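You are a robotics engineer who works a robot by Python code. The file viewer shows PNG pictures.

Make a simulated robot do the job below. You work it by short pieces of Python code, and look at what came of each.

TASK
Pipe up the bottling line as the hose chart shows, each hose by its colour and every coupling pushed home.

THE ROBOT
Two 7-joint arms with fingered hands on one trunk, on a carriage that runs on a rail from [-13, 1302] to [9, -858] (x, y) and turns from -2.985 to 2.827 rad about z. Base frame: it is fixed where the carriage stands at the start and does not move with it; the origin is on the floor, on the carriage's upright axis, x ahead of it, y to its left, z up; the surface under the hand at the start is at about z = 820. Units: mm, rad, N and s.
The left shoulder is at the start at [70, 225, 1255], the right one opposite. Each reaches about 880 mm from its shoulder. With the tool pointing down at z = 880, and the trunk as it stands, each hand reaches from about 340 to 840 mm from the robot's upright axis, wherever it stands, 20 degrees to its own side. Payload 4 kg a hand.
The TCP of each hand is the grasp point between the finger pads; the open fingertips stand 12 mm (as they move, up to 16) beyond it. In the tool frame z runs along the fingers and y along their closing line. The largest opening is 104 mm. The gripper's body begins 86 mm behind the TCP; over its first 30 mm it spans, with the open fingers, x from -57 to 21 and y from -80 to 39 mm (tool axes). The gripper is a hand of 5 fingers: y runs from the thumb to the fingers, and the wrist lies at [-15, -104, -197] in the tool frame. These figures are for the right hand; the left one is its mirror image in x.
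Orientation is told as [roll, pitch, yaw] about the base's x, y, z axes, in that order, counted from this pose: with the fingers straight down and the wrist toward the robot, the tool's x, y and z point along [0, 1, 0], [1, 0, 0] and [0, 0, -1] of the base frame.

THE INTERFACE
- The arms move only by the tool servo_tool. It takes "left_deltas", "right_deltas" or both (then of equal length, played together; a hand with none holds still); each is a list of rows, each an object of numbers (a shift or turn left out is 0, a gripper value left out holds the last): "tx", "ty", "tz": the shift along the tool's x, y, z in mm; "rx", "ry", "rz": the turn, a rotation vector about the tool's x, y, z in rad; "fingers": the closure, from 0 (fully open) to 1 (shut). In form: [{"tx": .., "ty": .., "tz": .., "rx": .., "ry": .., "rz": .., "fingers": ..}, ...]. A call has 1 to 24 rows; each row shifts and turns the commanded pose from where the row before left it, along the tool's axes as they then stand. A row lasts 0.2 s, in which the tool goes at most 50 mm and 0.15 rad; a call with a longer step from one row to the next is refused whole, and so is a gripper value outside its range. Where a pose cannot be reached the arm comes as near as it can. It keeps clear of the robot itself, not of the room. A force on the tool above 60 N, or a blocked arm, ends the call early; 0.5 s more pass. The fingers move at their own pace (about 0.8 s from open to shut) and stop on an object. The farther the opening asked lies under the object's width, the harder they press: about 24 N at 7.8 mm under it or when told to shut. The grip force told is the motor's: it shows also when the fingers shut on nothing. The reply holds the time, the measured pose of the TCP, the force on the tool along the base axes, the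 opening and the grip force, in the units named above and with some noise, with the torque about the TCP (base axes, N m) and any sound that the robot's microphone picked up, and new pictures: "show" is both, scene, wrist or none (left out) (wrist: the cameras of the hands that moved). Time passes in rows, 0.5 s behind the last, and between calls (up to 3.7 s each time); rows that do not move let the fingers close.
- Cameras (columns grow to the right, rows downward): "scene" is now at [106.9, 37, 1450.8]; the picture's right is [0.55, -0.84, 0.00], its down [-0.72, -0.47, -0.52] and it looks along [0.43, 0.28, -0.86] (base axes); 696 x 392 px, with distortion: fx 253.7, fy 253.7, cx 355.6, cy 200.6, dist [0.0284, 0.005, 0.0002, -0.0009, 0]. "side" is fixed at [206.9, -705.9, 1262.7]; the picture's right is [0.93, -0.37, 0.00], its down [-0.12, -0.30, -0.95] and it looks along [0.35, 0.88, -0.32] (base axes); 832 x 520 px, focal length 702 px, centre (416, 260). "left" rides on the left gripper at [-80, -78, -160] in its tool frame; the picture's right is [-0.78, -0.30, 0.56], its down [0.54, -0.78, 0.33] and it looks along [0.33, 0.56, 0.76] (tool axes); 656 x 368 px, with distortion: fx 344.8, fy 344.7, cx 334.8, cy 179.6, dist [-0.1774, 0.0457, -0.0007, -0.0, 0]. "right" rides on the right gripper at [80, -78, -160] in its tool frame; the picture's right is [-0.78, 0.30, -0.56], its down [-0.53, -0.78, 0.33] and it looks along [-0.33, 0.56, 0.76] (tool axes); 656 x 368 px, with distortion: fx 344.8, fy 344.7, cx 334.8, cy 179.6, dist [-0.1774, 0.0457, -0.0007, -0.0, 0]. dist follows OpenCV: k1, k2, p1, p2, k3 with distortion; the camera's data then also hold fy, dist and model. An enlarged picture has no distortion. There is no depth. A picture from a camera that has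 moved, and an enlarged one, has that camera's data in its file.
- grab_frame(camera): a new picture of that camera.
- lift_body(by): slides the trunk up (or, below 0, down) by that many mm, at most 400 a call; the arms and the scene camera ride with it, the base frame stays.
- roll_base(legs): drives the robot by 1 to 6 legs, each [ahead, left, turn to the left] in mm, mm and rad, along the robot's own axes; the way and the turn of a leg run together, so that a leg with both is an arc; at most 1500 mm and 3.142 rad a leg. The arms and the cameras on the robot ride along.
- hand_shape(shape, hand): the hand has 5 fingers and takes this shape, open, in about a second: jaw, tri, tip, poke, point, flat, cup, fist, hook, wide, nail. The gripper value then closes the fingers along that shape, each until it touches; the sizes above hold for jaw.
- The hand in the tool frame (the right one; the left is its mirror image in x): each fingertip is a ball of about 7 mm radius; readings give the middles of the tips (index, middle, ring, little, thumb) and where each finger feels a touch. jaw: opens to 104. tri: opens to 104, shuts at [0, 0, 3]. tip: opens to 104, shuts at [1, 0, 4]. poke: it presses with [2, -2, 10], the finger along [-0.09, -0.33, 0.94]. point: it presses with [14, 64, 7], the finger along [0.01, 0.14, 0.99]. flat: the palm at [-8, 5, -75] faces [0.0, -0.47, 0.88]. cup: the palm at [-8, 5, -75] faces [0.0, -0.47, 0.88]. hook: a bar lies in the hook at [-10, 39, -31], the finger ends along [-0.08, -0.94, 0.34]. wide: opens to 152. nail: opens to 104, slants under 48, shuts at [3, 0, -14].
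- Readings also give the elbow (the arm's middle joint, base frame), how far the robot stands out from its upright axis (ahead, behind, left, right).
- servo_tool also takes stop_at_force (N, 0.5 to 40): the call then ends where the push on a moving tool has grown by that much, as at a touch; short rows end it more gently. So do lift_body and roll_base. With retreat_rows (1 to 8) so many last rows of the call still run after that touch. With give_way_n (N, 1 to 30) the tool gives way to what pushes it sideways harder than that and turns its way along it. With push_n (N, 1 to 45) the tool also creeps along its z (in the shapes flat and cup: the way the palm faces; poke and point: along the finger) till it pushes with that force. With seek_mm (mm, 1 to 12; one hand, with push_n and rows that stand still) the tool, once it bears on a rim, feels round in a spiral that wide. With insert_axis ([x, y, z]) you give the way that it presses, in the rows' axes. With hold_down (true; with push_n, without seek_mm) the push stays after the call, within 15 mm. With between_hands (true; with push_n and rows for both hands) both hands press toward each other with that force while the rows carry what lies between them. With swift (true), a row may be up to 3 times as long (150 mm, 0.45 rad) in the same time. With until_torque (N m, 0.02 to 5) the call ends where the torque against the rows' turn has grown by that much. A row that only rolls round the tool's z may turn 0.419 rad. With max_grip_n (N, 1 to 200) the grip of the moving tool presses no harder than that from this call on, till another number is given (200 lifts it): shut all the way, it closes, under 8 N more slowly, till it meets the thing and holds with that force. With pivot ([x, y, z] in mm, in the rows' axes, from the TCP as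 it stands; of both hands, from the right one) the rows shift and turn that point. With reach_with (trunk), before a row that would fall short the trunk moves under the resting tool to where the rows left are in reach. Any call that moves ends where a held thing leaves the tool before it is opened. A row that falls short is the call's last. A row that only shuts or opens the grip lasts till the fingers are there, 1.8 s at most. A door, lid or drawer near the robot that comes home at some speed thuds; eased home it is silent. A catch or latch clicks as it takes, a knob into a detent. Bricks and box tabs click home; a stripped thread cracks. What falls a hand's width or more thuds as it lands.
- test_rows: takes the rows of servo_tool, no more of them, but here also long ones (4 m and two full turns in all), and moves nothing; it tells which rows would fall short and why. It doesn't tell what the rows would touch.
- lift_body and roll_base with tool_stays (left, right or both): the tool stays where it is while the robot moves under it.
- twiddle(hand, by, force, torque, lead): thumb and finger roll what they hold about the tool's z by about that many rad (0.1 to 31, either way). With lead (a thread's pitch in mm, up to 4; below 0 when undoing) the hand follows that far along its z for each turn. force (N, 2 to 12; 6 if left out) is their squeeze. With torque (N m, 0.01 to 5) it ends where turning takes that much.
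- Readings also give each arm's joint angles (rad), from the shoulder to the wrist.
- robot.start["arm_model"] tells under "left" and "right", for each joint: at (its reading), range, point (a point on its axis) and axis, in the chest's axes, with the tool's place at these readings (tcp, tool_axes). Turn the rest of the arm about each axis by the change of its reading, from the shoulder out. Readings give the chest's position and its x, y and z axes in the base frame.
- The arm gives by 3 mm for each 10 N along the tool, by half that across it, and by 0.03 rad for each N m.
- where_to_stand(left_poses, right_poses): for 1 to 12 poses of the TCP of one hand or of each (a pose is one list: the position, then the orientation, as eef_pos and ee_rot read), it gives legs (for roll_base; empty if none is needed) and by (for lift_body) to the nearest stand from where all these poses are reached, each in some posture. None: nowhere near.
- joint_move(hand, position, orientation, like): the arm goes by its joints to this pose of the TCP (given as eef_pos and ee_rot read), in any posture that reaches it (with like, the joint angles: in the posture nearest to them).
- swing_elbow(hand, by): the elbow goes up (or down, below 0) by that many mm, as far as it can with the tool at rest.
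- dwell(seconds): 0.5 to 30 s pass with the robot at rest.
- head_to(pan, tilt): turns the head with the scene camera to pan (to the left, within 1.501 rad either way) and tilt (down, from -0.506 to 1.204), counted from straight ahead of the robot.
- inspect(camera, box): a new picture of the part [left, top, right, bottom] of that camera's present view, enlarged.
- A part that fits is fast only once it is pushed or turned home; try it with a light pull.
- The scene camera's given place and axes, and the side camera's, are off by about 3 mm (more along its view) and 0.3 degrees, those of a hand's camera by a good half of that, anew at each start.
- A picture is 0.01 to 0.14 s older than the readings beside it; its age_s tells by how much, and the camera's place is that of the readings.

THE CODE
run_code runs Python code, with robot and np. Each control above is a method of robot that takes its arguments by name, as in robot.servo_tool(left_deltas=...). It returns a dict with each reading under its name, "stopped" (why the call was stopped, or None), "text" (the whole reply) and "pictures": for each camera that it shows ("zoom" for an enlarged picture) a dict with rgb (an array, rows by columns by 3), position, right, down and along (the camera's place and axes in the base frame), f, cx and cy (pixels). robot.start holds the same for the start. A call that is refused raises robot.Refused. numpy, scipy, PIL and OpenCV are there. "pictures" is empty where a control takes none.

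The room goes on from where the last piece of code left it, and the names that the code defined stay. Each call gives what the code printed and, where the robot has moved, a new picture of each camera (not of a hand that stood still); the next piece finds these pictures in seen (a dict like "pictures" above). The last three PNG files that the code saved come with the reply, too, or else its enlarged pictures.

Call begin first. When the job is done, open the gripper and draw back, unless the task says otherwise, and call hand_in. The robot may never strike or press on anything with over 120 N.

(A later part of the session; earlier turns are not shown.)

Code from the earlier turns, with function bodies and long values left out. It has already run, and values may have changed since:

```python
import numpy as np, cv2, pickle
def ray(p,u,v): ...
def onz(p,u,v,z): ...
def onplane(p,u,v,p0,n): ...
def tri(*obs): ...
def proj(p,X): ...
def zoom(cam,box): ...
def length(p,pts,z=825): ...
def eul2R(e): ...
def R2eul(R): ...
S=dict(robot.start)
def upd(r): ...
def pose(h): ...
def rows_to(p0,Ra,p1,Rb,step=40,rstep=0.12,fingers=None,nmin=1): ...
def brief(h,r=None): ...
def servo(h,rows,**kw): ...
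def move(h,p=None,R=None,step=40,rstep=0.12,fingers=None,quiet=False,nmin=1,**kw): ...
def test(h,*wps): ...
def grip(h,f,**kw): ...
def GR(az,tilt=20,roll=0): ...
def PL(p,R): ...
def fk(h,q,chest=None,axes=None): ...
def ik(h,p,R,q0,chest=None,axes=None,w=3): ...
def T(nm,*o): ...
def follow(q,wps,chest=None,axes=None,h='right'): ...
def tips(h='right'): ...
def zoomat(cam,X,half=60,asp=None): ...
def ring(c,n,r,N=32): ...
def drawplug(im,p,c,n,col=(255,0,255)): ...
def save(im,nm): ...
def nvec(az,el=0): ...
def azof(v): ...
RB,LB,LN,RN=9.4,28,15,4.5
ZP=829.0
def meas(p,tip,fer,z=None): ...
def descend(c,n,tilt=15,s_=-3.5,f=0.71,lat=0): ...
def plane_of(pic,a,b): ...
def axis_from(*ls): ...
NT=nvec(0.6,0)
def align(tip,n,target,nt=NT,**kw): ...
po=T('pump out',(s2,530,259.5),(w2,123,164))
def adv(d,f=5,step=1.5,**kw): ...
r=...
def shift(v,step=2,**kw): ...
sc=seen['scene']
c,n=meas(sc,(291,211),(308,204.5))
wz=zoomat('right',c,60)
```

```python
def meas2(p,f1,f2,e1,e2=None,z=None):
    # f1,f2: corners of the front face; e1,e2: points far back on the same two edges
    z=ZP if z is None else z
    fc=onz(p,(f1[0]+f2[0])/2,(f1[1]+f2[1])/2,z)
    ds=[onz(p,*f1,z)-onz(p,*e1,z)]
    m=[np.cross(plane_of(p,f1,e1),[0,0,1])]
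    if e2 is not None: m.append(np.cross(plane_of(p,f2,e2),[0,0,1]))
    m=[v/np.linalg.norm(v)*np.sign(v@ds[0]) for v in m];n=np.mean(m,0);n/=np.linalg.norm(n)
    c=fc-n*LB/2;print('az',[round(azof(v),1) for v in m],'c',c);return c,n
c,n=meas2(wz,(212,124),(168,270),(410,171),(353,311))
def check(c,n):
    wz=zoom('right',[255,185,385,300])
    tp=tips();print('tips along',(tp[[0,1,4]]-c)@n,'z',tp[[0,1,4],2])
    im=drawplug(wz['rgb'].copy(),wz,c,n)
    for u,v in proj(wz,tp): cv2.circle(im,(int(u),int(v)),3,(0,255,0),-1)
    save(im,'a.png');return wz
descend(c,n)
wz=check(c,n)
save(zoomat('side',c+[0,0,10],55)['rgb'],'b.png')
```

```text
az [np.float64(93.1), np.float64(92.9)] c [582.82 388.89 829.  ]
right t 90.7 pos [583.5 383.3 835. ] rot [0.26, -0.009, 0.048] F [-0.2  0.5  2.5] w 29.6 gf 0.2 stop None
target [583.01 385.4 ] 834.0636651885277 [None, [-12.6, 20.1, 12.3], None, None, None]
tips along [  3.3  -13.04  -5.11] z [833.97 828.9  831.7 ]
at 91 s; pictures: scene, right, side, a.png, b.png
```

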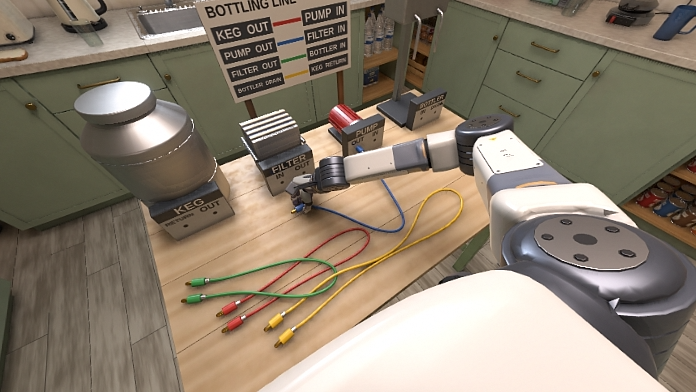

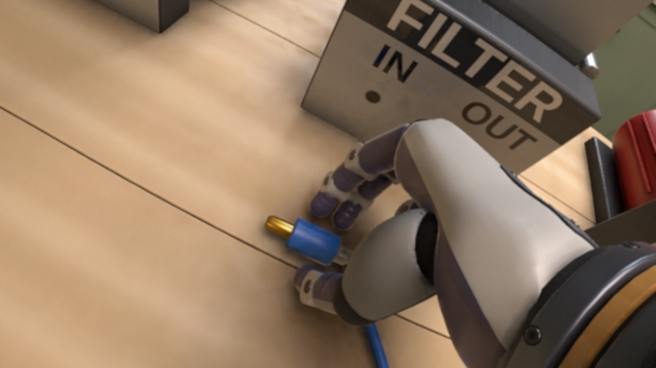

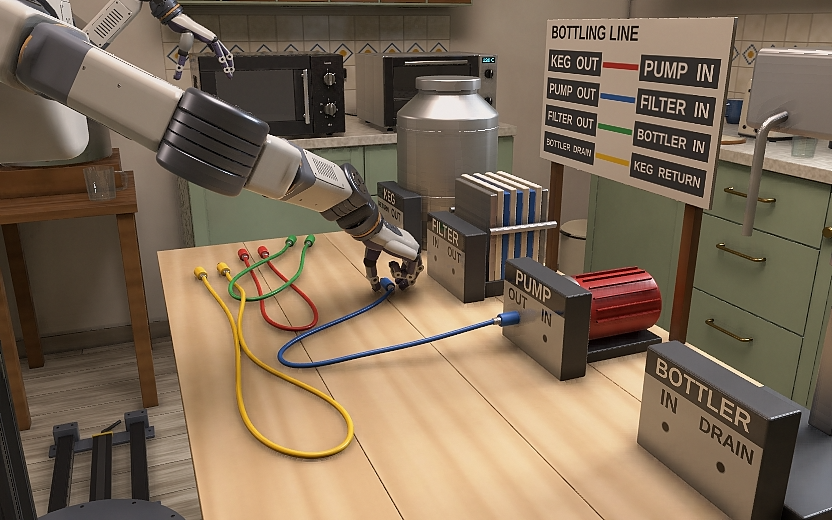

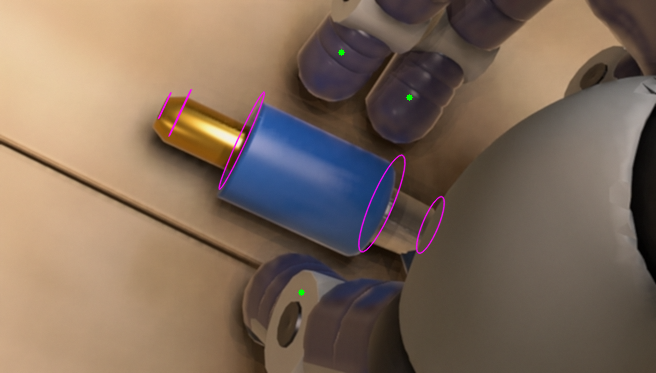

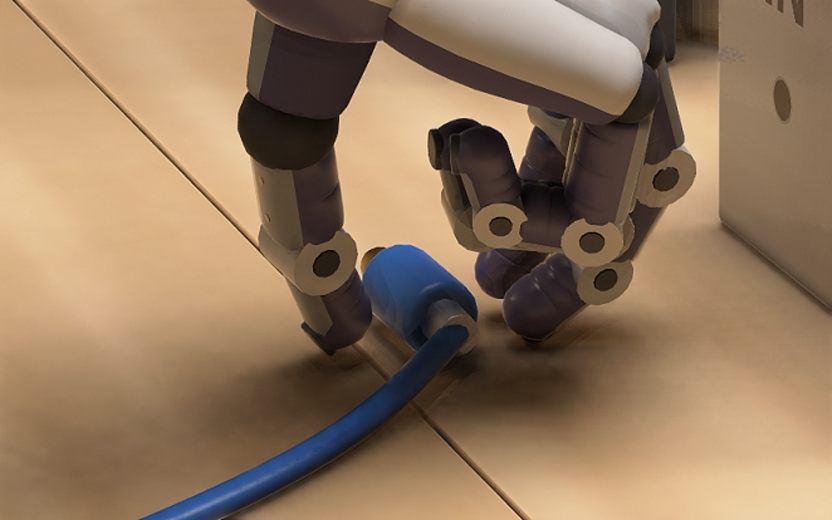

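```python
shift(1.6*n+[0,0,0.5])
def close():
    grip('right',1.0,max_grip_n=7);grip('right',1.0,max_grip_n=24);brief('right');print(S.get('right_touch'),S['right_fingertips'])
close()
p,R=pose('right')
move('right',p+[0,0,35],R,step=10);print(S.get('right_touch'))
FIN=np.array([677.3,398.5,865])
move('right',[605,398,876],GR(0,17),step=20,rstep=0.08)
print(S.get('right_touch'),S['right_joint angles'])
s1=zoom('side',[370,215,490,290])
w1=zoom('right',[160,150,360,280])
```

```text
right t 91.2 pos [583.9 385.  833.6] rot [0.26, -0.01, 0.048] F [-0.6 -1.4  2.7] w 29.7 gf 0.1 stop None
right t 93.0 pos [582.3 386.1 834.7] rot [0.261, -0.009, 0.048] F [0.5 0.2 2.5] w 11.8 gf 24.0 stop None
[[9.0, 6.9, 5.4], [-9.6, 8.9, 3.4], None, None, [0.1, -9.8, 3.0]] [[8.5, 10.9, 4.7], [-10.0, 13.3, 2.8], [-25.1, -6.8, -63.1], [-36.2, -7.8, -67.9], [0.3, -14.4, 1.5]]
right t 94.2 pos [584.1 386.7 869. ] rot [0.261, -0.009, 0.058] F [-0.4  0.8 -1.3] w 11.3 gf 24.0 stop None
[[8.8, 6.6, 5.7], [-8.6, 8.3, 3.5], None, None, [0.7, -11.5, 3.4]]
right t 99.0 pos [603.9 396.9 875. ] rot [0.289, -0.006, -1.57] F [ 0.2 -0.1 -0.1] w 11.2 gf 23.9 stop None
[[8.6, 8.1, 4.7], [-8.1, 8.1, 3.6], None, None, [1.2, -10.2, 2.6]] [1.258, 0.328, -1.689, 1.377, -2.339, 1.794, -0.363]
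at 99 s; pictures: scene, right, side, 147_zoom.png, 148_zoom.png
```

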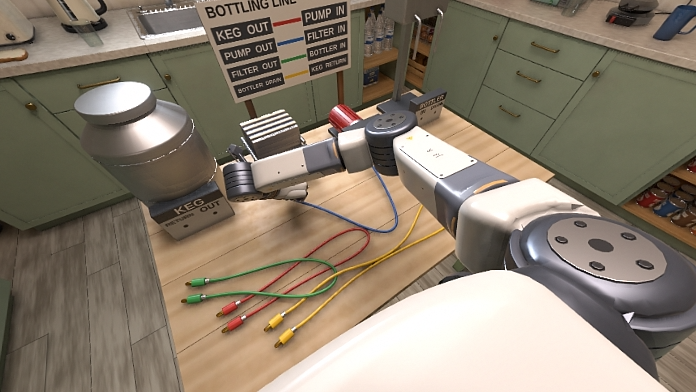

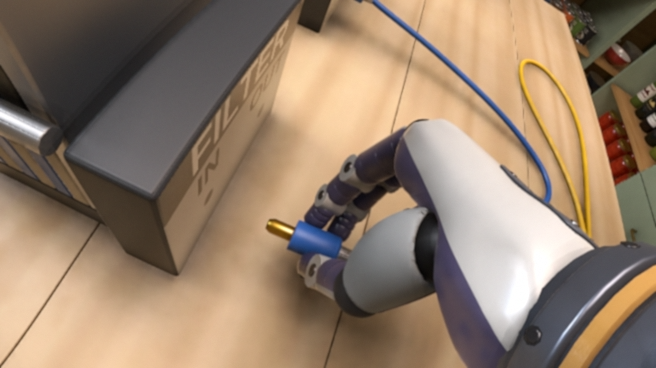

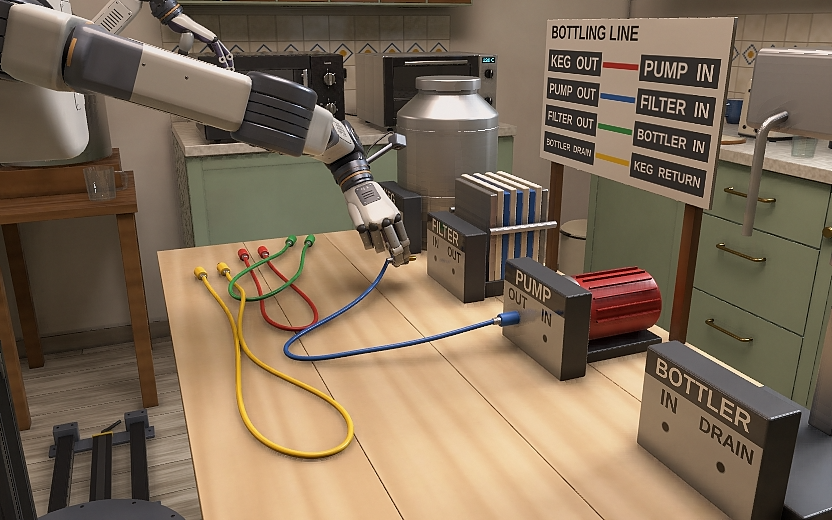

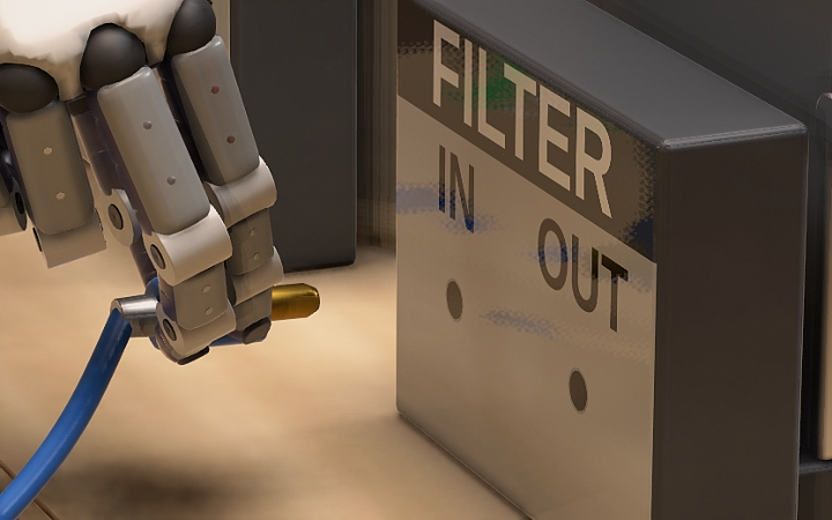

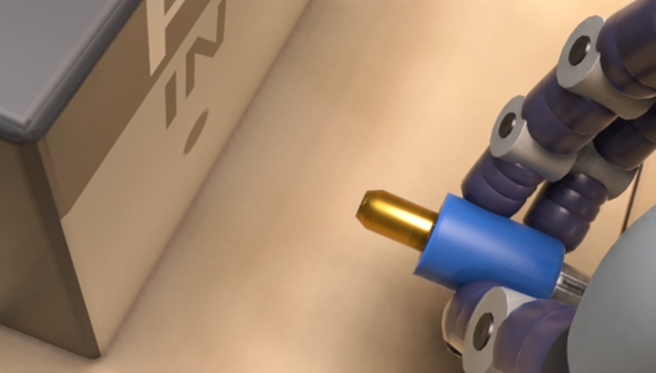

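```python
def est(s,w,sp,wp,st,wt,sf,wf):
    po=T('port',(s,*sp),(w,*wp));tip=T('tip',(s,*st),(w,*wt));n=axis_from((s,st,sf),(w,wt,wf));print('gap',po-tip);return po,tip,n
po,tip,n=est(s1,w1,(454.5,300),(196,131.5),(317,299),(362,204),(118,318),(578,288))
align(tip,n,po-18*NT,step=10)
s2=zoom('side',[370,215,490,290])
w2=zoom('right',[220,170,360,270])
```

```text
port [676.75 394.44 864.68] [1.61 1.61]
tip [639.13 396.4  869.21] [1.64 1.64]
az 1.6 el -2.2
gap [37.62 -1.95 -4.52]
right t 100.1 pos [623.8 394.4 870.6] rot [0.331, -0.004, -1.588] F [-0.5  0.5  0.1] w 11.2 gf 24.2 stop None
at 100 s; pictures: scene, right, side, 151_zoom.png, 152_zoom.png
```

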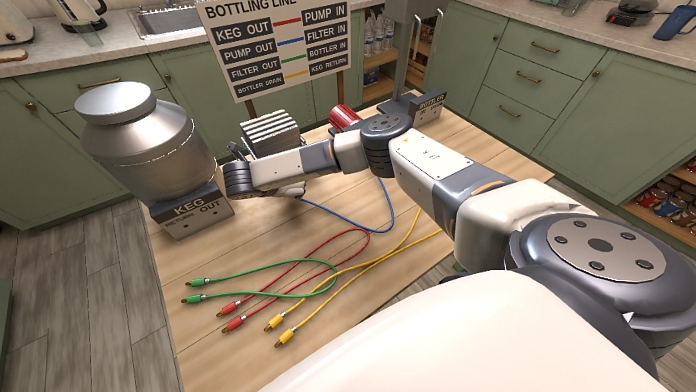

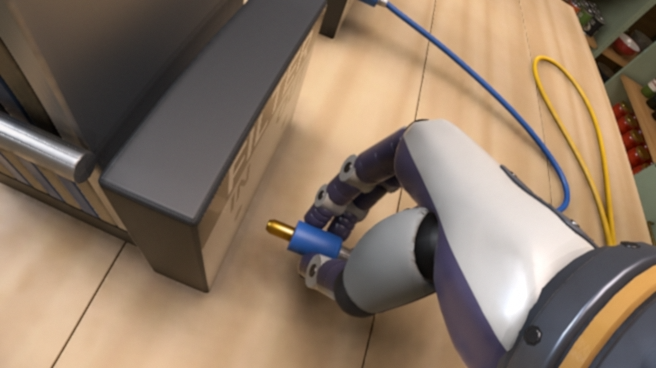

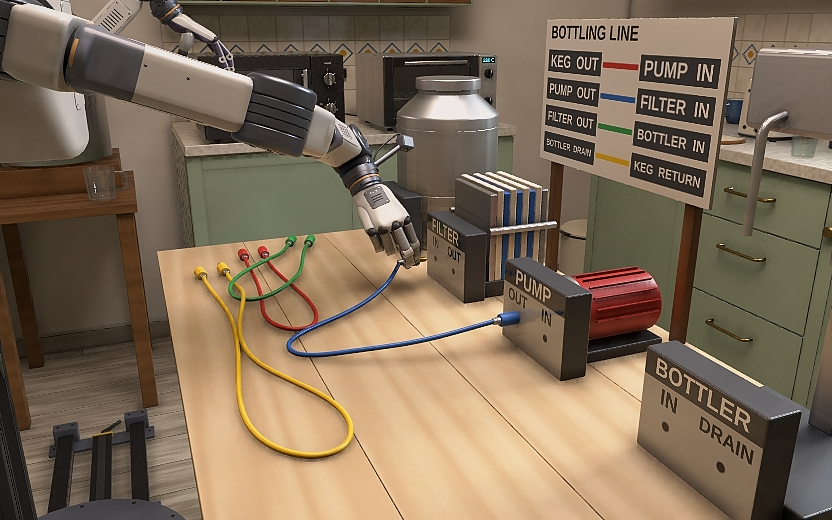

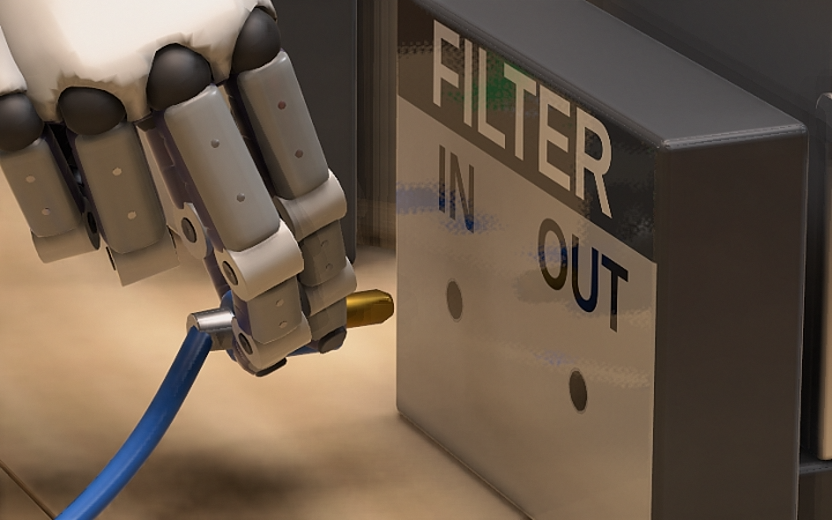

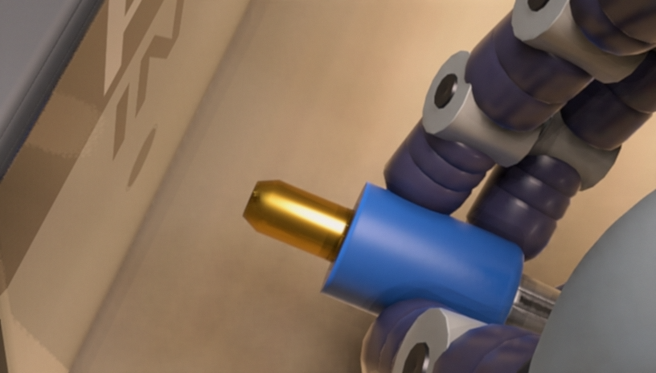

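```python
po,tip,n=est(s2,w2,(454.5,300),(142,156),(391,305),(251,199),(194,330),(540,307))
align(tip,n,po-4*NT,step=6)
x0=None
def push(nmax=9,fmax=17):
    r=adv(9,f=7,step=1.5)
    if r['stopped']: return r
    for i in range(nmax):
        r=adv(3,f=12,step=1)
        if r['stopped'] or S['right_contact_force'][0]<-fmax: break
    return r
r=push()
s3=zoom('side',[370,215,490,290])
w3=zoom('right',[220,170,360,270])
```

```text
port [677.07 394.53 864.8 ] [1.31 1.31]
tip [659.27 394.8  865.62] [1.4 1.4]
az 1.2 el -0.3
gap [17.79 -0.27 -0.82]
right t 100.9 pos [636.5 393.8 869.5] rot [0.33, -0.002, -1.596] F [ 0.5 -0.7 -0.4] w 11.3 gf 23.7 stop None
right t 102.4 pos [645.1 395.6 868.5] rot [0.33, -0.002, -1.598] F [ 0.5  0.1 -1.2] w 11.5 gf 23.9 stop None
['right_moment: [-0.01, -0.01, 0.01]'] [[7.2, 6.5, 4.6], [-10.3, 9.5, 3.4], None, None, [-0.8, -10.8, 2.3]]
right t 103.4 pos [647.6 393.9 870.3] rot [0.33, -0.002, -1.598] F [-2.6 -0.6  0.1] w 11.5 gf 23.9 stop None
['right_moment: [-0.03, -0.03, -0.01]'] [[7.7, 6.8, 5.0], [-10.1, 8.9, 3.1], None, None, [-1.4, -10.2, 3.9]]
right t 104.4 pos [649.1 394.3 868.6] rot [0.33, -0.002, -1.598] F [-4.  -1.8  0.7] w 11.5 gf 23.9 stop None
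['right_moment: [-0.04, -0.02, -0.04]'] [[7.7, 6.7, 5.5], [-9.9, 9.0, 3.6], None, None, [-0.6, -9.7, 3.1]]
right t 105.2 pos [652.8 395.6 868.3] rot [0.33, -0.002, -1.598] F [-3.9 -0.5  0.5] w 11.5 gf 23.9 stop None
['right_moment: [-0.02, 0.03, -0.03]'] [[7.3, 7.0, 5.1], [-9.7, 9.7, 3.5], None, None, [-1.3, -10.1, 3.1]]
right t 106.1 pos [653.8 394.9 870.3] rot [0.329, -0.002, -1.598] F [-8.2 -1.6  1.2] w 10.5 gf 24.1 stop None
['right_moment: [0.01, 0.0, -0.04]'] [[7.3, 7.1, 5.2], [-7.2, 8.8, 2.9], None, None, [-1.6, -9.9, 2.4]]
right t 107.1 pos [654.8 394.  869.1] rot [0.327, -0.007, -1.602] F [-11.5  -1.5   1.8] w 10.5 gf 24.2 stop None
['right_moment: [-0.02, 0.05, -0.04]'] [[7.6, 7.1, 5.1], [-6.8, 8.7, 3.1], None, None, [-0.7, -10.9, 3.2]]
right t 108.2 pos [658.7 395.6 868.9] rot [0.331, -0.004, -1.598] F [-9.7 -0.9  1. ] w 11.2 gf 23.8 stop None
['right_moment: [0.0, 0.02, 0.04]'] [[7.7, 7.5, 5.5], [-10.1, 8.5, 2.8], None, None, [-1.2, -11.7, 3.3]]
right t 109.1 pos [660.5 395.3 869.9] rot [0.331, -0.004, -1.596] F [-11.2  -0.1   1.1] w 11.2 gf 24.0 stop None
['right_moment: [-0.01, 0.06, 0.0]'] [[6.5, 7.0, 5.0], [-10.2, 7.9, 3.3], None, None, [-0.7, -10.6, 3.4]]
right t 110.1 pos [660.5 395.  870.1] rot [0.33, -0.004, -1.599] F [-18.6  -0.2   3.1] w 11.2 gf 23.8 stop None
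['right_moment: [0.02, 0.08, -0.09]'] [[8.8, 7.2, 7.0], [-10.3, 8.1, 3.3], None, None, [-2.7, -11.0, 3.7]]
at 110 s; pictures: scene, right, left, side, 164_zoom.png, 165_zoom.png
```

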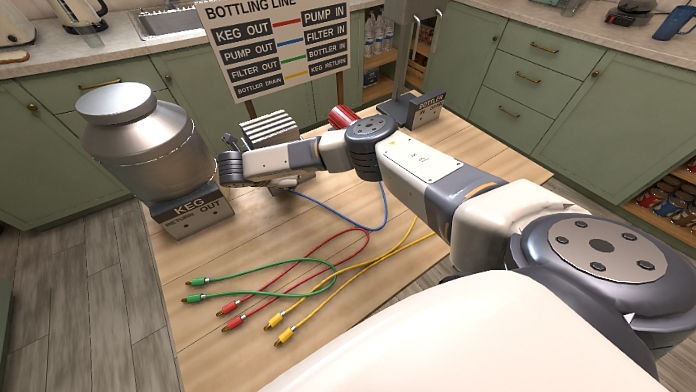

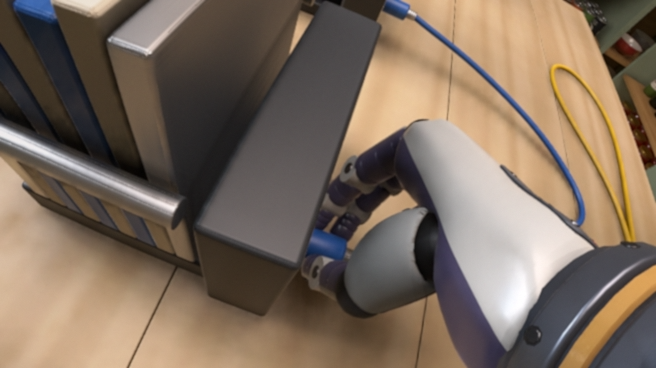

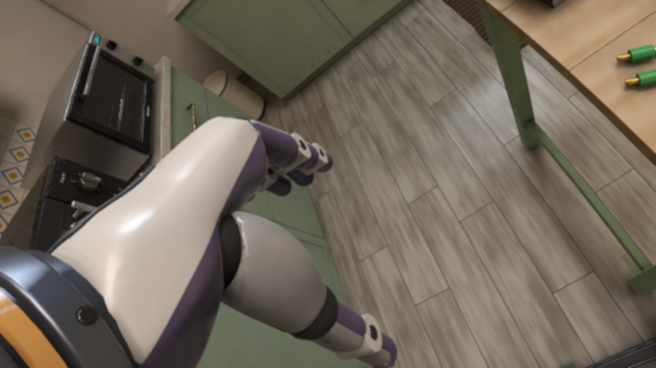

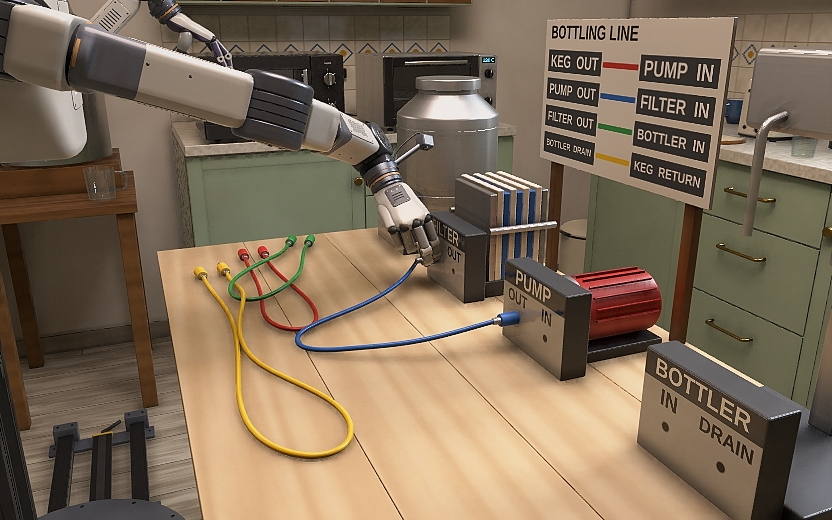

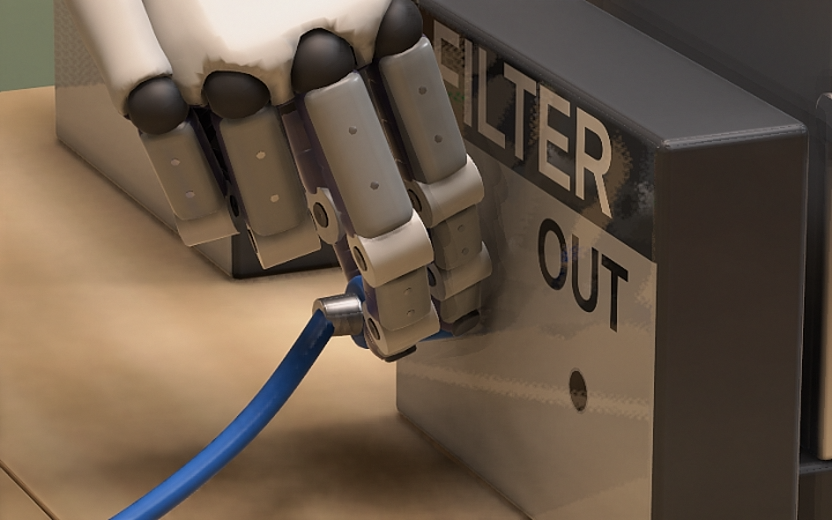

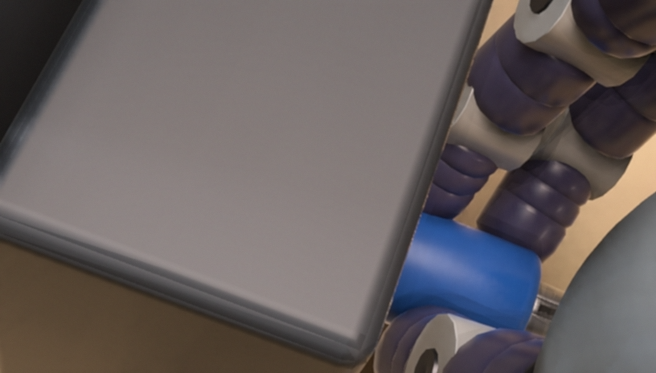

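```python
def release(up=45):
    shift(-7*NT)
    grip('right',0.68)
    shift([-14,0,0],step=4)
    shift([-23,0,up],step=10)
release()
s3=zoom('side',[370,215,490,290])
w3=zoomat('right',po,60)
```

```text
right t 111.2 pos [659.9 396.2 870.8] rot [0.335, -0.003, -1.6] F [-4.2 -1.   2.7] w 10.7 gf 24.1 stop None
right t 114.3 pos [648.2 394.5 869.6] rot [0.339, -0.002, -1.599] F [ 0.5 -0.3  0. ] w 35.1 gf 0.0 stop None
right t 115.9 pos [623.8 394.3 914. ] rot [0.339, -0.002, -1.599] F [0.4 0.5 0. ] w 35.1 gf 0.0 stop None
at 116 s; pictures: scene, right, side, 171_zoom.png, 173_zoom.png
```

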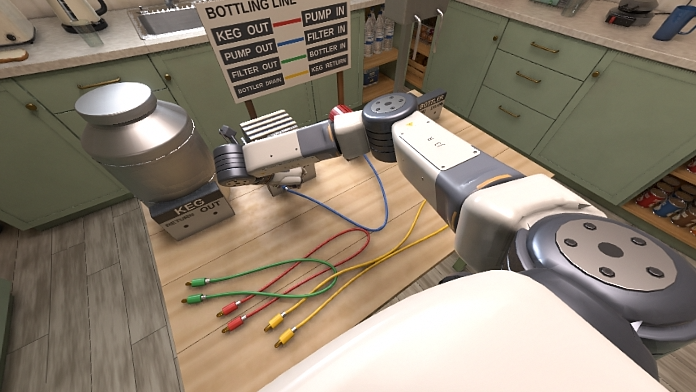

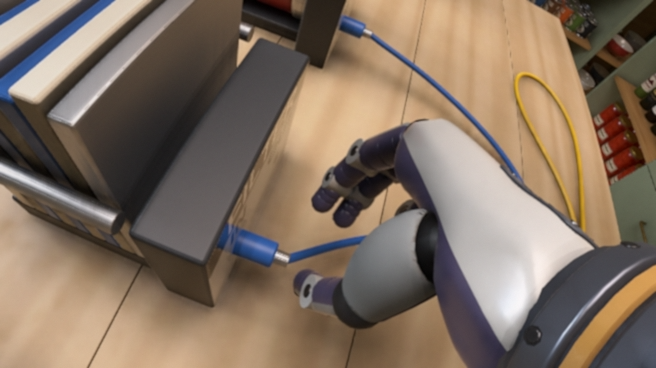

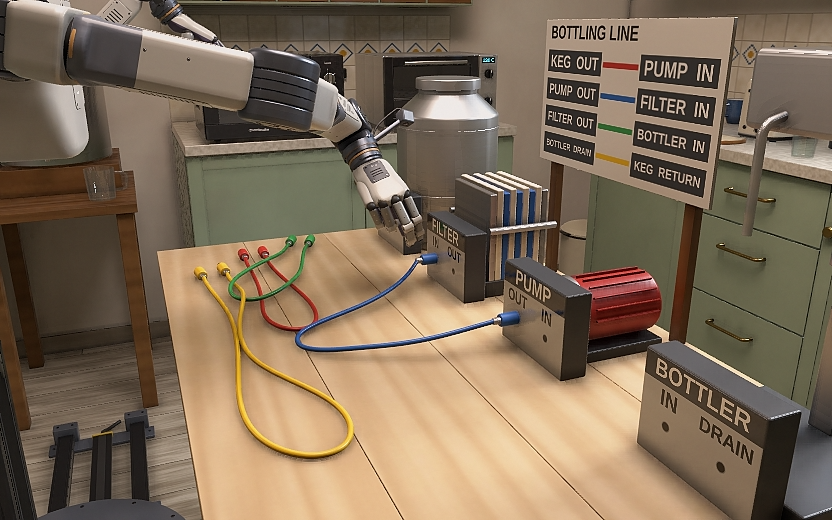

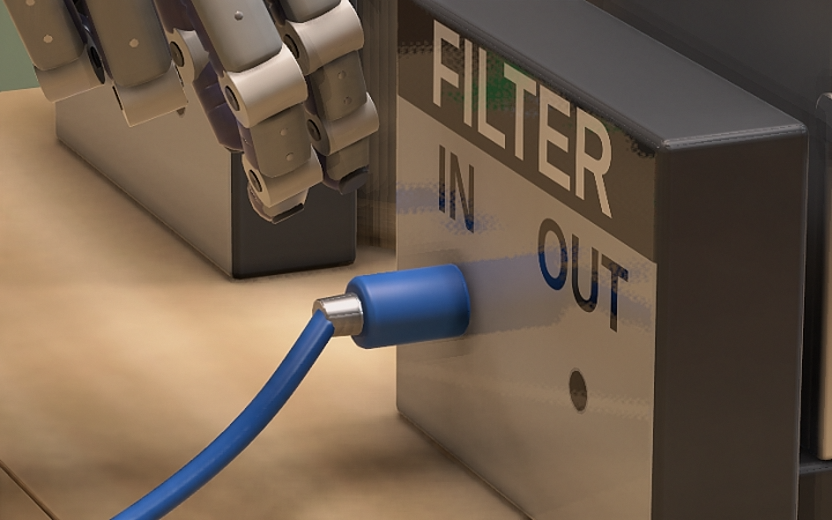

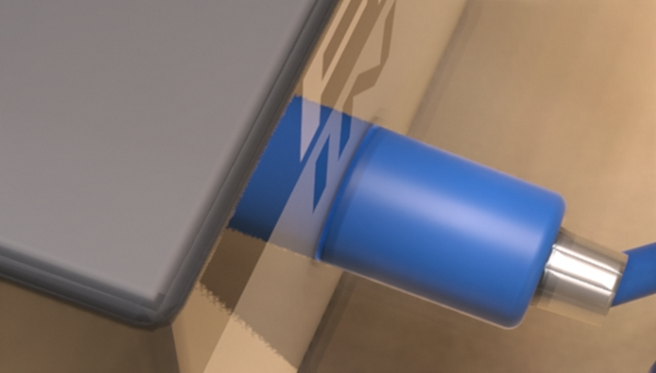

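```python
move('right',[560,380,1000],GR(10,15),step=30)
move('right',[500,150,1050],GR(70,10),step=40)
r=upd(robot.head_to(pan=-0.1,tilt=1.1))
h=zoom('scene',[240,120,480,290])
```

```text
right t 117.8 pos [ 561.   381.1 1001.9] rot [0.259, -0.005, -1.401] F [-0.2 -0.4  0.7] w 35.1 gf 0.1 stop None
right t 120.1 pos [ 500.7  148.8 1049.3] rot [0.179, 0.003, -0.347] F [0.1 0.2 0.4] w 35.1 gf 0.1 stop None
at 121 s; pictures: scene, right, side, 178_zoom.png
```

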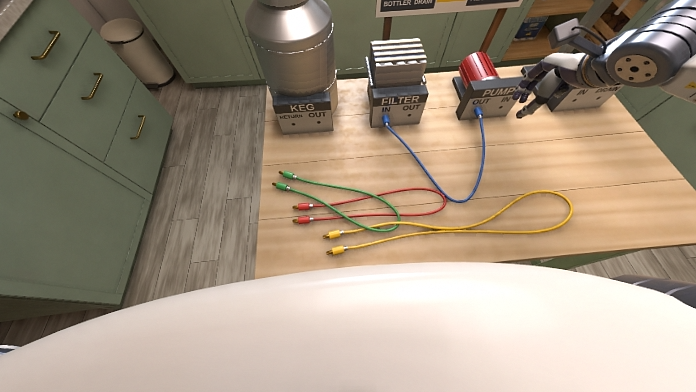

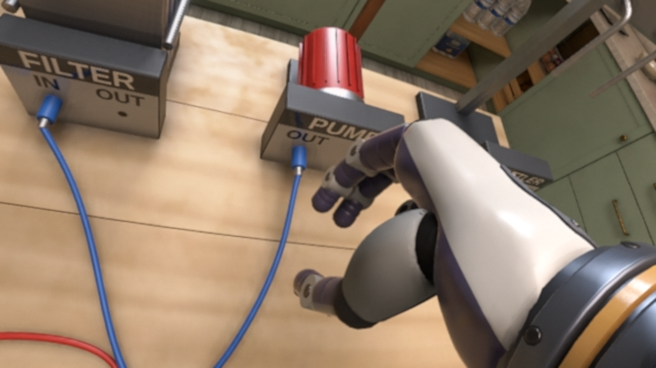

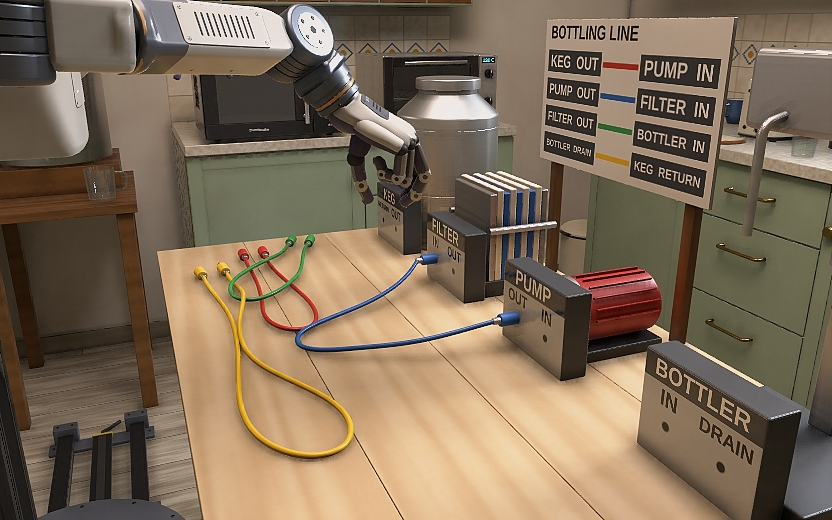

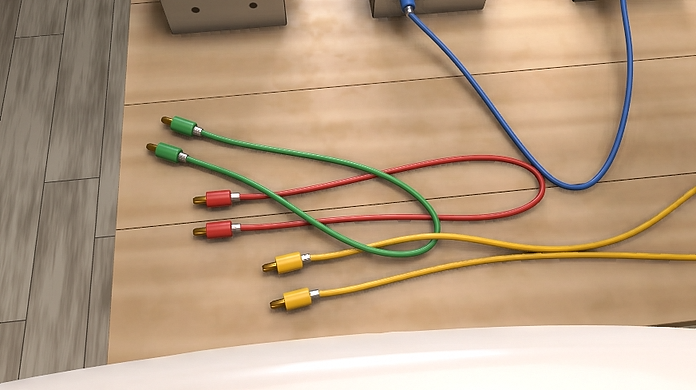

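```python
for u,v in [(440,236),(460,238),(480,241),(500,245),(470,217),(470,261),(300,261),(264,268)]: print(u,v,onz(h,u,v,826))
G=onz(h,462,238,828)
test('right',([G[0],G[1],950],GR(85,5)),([G[0],G[1],835],GR(85,5)),([G[0],G[1]-200,950],GR(85,5)))
move('right',[G[0]+20,G[1]-20,960],GR(83,5),fingers=0.79)
move('right',[G[0],G[1],868],GR(83,5),step=25)
print(S['right_joint angles'],S['right_elbow'])
wz=zoom('right',[200,150,420,330]);sz=zoomat('side',G,60)
```

```text
440 236 [344.2  405.79 826.  ]
460 238 [339.49 383.53 826.  ]
480 241 [333.6 361.6 826. ]
500 245 [326.55 340.05 826.  ]
470 217 [364.09 366.88 826.  ]
470 261 [311.17 377.78 826.  ]
300 261 [330.26 567.11 826.  ]
264 268 [326.1  607.56 826.  ]
6 right hand would fall short: row 2, 3, 4, 5 (row 2: joint 4 at its end (1 is at the shoulder); short by 12.0 mm and 0.017 rad; another posture of the arm reaches the last pose; with reach_with the robot looks for a place from which the rows are in reach)
right fingertips at the last pose, as now bent (base frame): [[363.0, 189.0, 946.0], [360.0, 171.0, 944.0], [329.0, 153.0, 1003.0], [325.0, 141.0, 1008.0], [313.0, 184.0, 946.0]]
right t 123.1 pos [402.  298.7 986.2] rot [0.117, -0.002, -0.19] F [0.2 0.  0.7] w 20.8 gf 0.0 stop None
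OFF by 80.984609966188 time_s: 123.1
left_eef_pos: [363.5, 1061.6, 1149.4]
left_ee_rot: [0.0, 0.001, 0.0]
left_contact_force: [0.4, 0.7, 0.0]
left_moment: [0.0, -0.02, -0.01]
left_gripper_width: 103.5
left_gripper_force: 0.0
left_shape: jaw
left_fingertips: [[-5.8, 58.5, 3.5], [10.7, 59.1, 4.5], [27.8, 59.5, -0.3], [43.5, 56.8, -19.0], [-0.4, -59.4, 1.6]]
left_joint angles: [-0.389, 1.119, 1.079, 2.086, 1.374, -1.679, 0
right t 124.1 pos [393.8 309.4 967.4] rot [0.106, 0.006, -0.18] F [-0.9  0.  -0.2] w 20.8 gf 0.1 stop None
OFF by 134.8257871145542 time_s: 124.1
left_eef_pos: [363.5, 1061.4, 1149.6]
left_ee_rot: [0.0, 0.001, -0.001]
left_contact_force: [0.2, -0.2, 0.0]
left_moment: [-0.07, 0.01, 0.02]
left_gripper_width: 103.5
left_gripper_force: 0.1
left_shape: jaw
left_fingertips: [[-5.8, 58.5, 3.5], [10.7, 59.1, 4.5], [27.8, 59.5, -0.3], [43.5, 56.8, -19.0], [-0.4, -59.4, 1.6]]
left_joint angles: [-0.389, 1.119, 1.079, 2.086, 1.374, -1.67
[1.702, 1.281, -2.145, 2.51, -2.601, 1.182, -1.424] [176.3, 10.2, 1258.8]
at 124 s; pictures: scene, right, side, 183_zoom.png, 185_zoom.png
```

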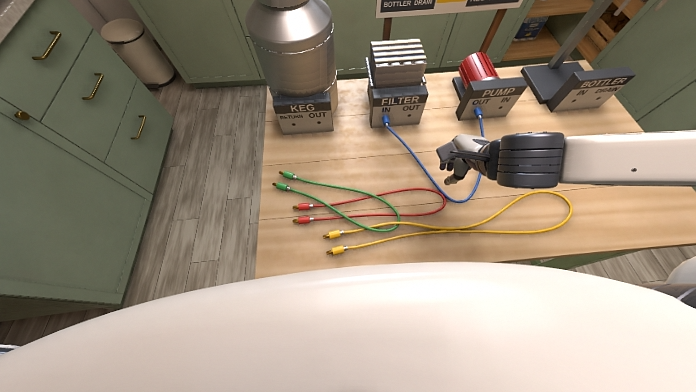

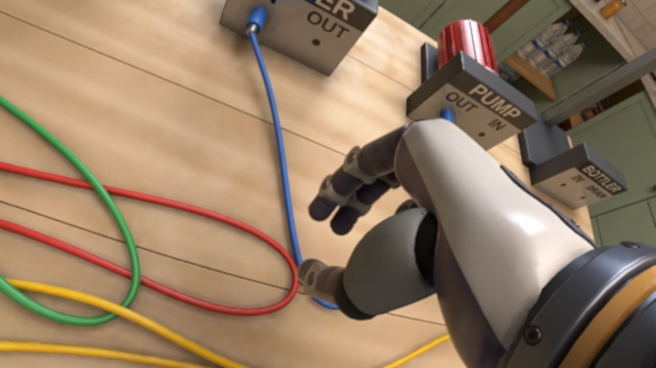

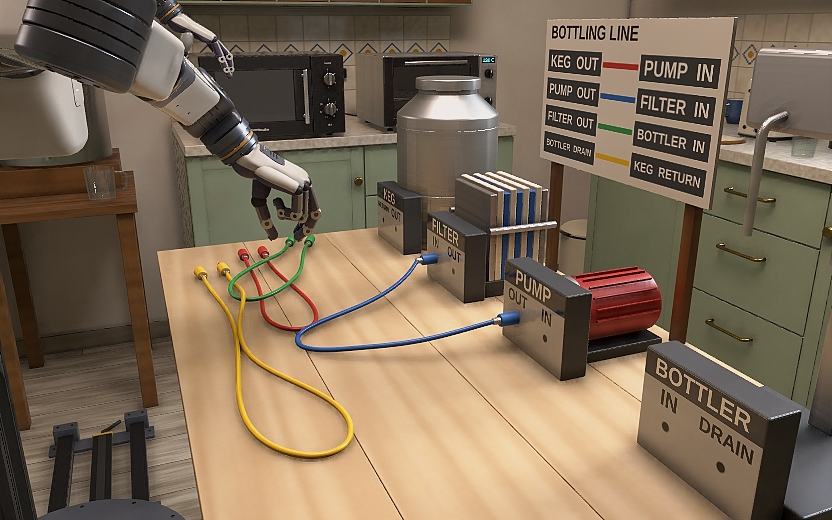

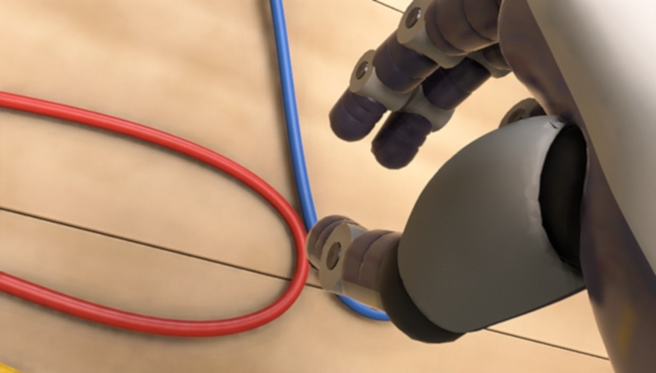

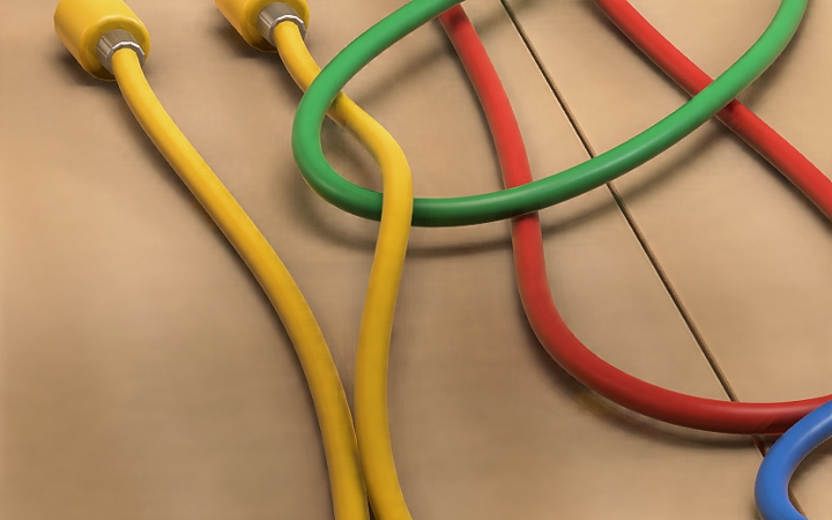

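```python
def ok(h,*wps):
    p0,Ra=pose(h);rows=[]
    for p,R in wps:
        p=np.array(p,float);rows+=rows_to(p0,Ra,p,R,step=150,rstep=0.4);p0,Ra=p,R
    t=robot.test_rows(**{h+'_deltas':rows})['text']
    if 'every row is in reach' not in t: raise RuntimeError(t)
def go(*wps,h='right',**kw):
    ok(h,*wps)
    for p,R in wps:
        r=move(h,p,R,**kw)
        if r['stopped']: raise RuntimeError(r['stopped'])
def drive(y):
    x0,y0,th=S['robot x, y, heading'];d=np.array([-0.0102*(y-y0),y-y0]);c_,s_=np.cos(th),np.sin(th)
    r=upd(robot.roll_base(legs=[[float(c_*d[0]+s_*d[1]),float(-s_*d[0]+c_*d[1]),0.]]));print('base',S['robot x, y, heading'],r['stopped']);brief('right');return r
go(([440,300,1000],GR(83,5)))
drive(170)
go(([G[0]+20,G[1]-20,960],GR(80,5)),([G[0],G[1],868],GR(80,5)),step=35)
print(S['right_joint angles'],S['right_elbow'])
wz=zoom('right',[200,150,420,330]);sz=zoomat('side',G,60)
```

```text
right t 124.9 pos [ 441.   300.3 1001.7] rot [0.093, 0.004, -0.122] F [ 0.4  0.3 -0.3] w 20.8 gf 0.2 stop None
base [-4.5, 165.7, -0.002] None
right t 128.0 pos [ 444.9  -85.3 1002.1] rot [0.095, -0.001, -0.124] F [ 0.3 -0.1  0.1] w 20.8 gf 0.0 stop None
Traceback (most recent call last):
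  File "code36", line 18, in <module>
    go(([G[0]+20,G[1]-20,960],GR(80,5)),([G[0],G[1],868],GR(80,5)),step=35)
    ~~^^^^^^^^^^^^^^^^^^^^^^^^^^^^^^^^^^^^^^^^^^^^^^^^^^^^^^^^^^^^^^^^^^^^^
  File "code36", line 9, in go
    ok(h,*wps)
    ~~^^^^^^^^
  File "code36", line 7, in ok
    if 'every row is in reach' not in t: raise RuntimeError(t)
                                         ^^^^^^^^^^^^^^^^^^^^^
RuntimeError: right hand would fall short: row 5 (row 5: the arm would meet the robot's body; short by 5.0 mm and 0.0 rad; the last pose is in reach with the trunk moved by -50.0 mm; with reach_with the robot looks for a place from which the rows are in reach)
right fingertips at the last pose, as now bent (base frame): [[357.0, 386.0, 863.0], [354.0, 369.0, 862.0], [326.0, 353.0, 919.0], [323.0, 341.0, 925.0], [319.0, 384.0, 864.0]]
at 128 s; pictures: scene, right, left, side
```

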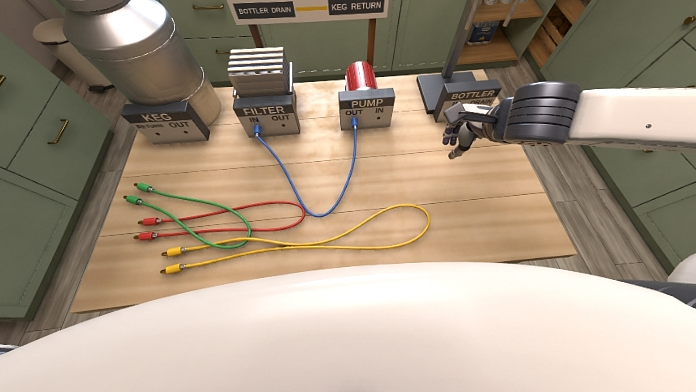

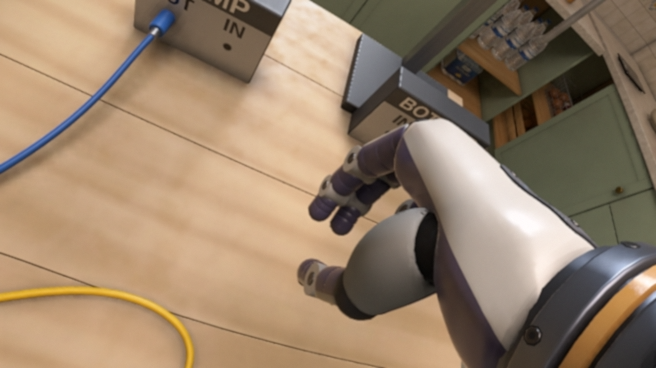

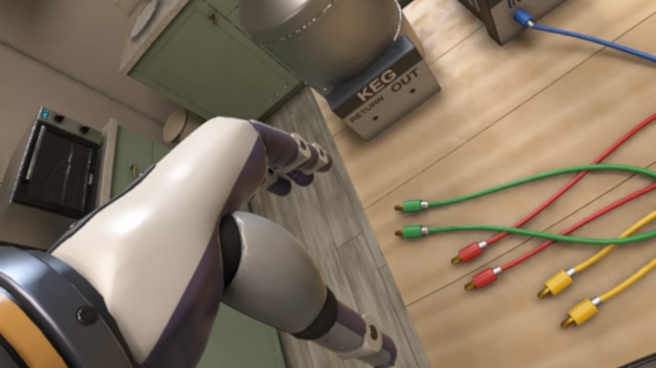

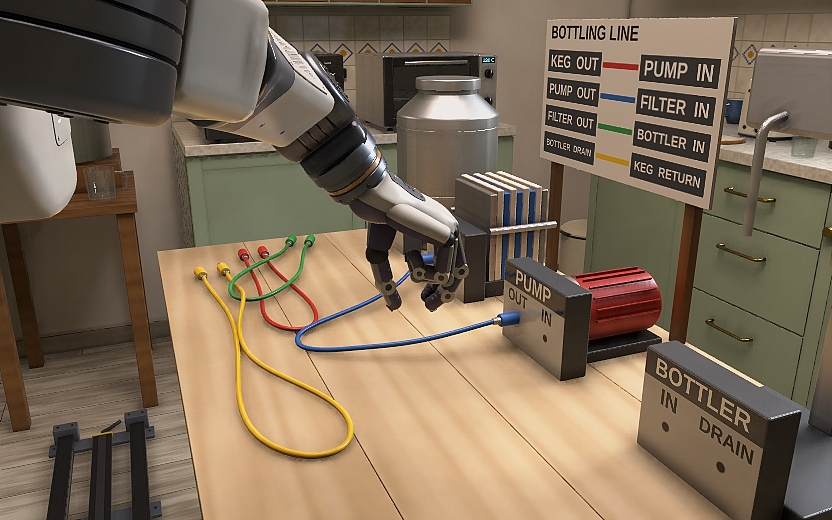

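```python
print(robot.where_to_stand(right_poses=[PL([G[0],G[1],832],GR(80,5)),PL([G[0],G[1],900],GR(80,5)),PL([G[0]+20,G[1]-220,900],GR(80,5))])['text'])
drive(300)
go(([G[0]+40,G[1]-60,930],GR(80,5)),([G[0],G[1],868],GR(80,5)),step=35)
print(S['right_joint angles'],S['right_elbow'])
wz=zoom('right',[200,150,420,330]);sz=zoomat('side',G,60)
```

```text
legs: []
by: -100.0
base [-5.5, 303.7, 0.0] None
right t 129.9 pos [ 443.1   48.5 1000.5] rot [0.094, 0.003, -0.122] F [0.8 0.  0.6] w 20.8 gf 0.0 stop None
right t 132.9 pos [379.8 321.  930.5] rot [0.089, -0.005, -0.172] F [-0.3  1.1 -0.6] w 20.8 gf 0.0 stop None
right t 133.9 pos [337.5 382.7 868.4] rot [0.09, 0.005, -0.181] F [ 0.2 -0.5  0.2] w 20.8 gf 0.1 stop None
[1.262, -0.023, -2.002, 2.016, -2.552, 1.751, -0.761] [387.4, 104.7, 1146.9]
at 134 s; pictures: scene, right, left, side, 197_zoom.png, 199_zoom.png
```

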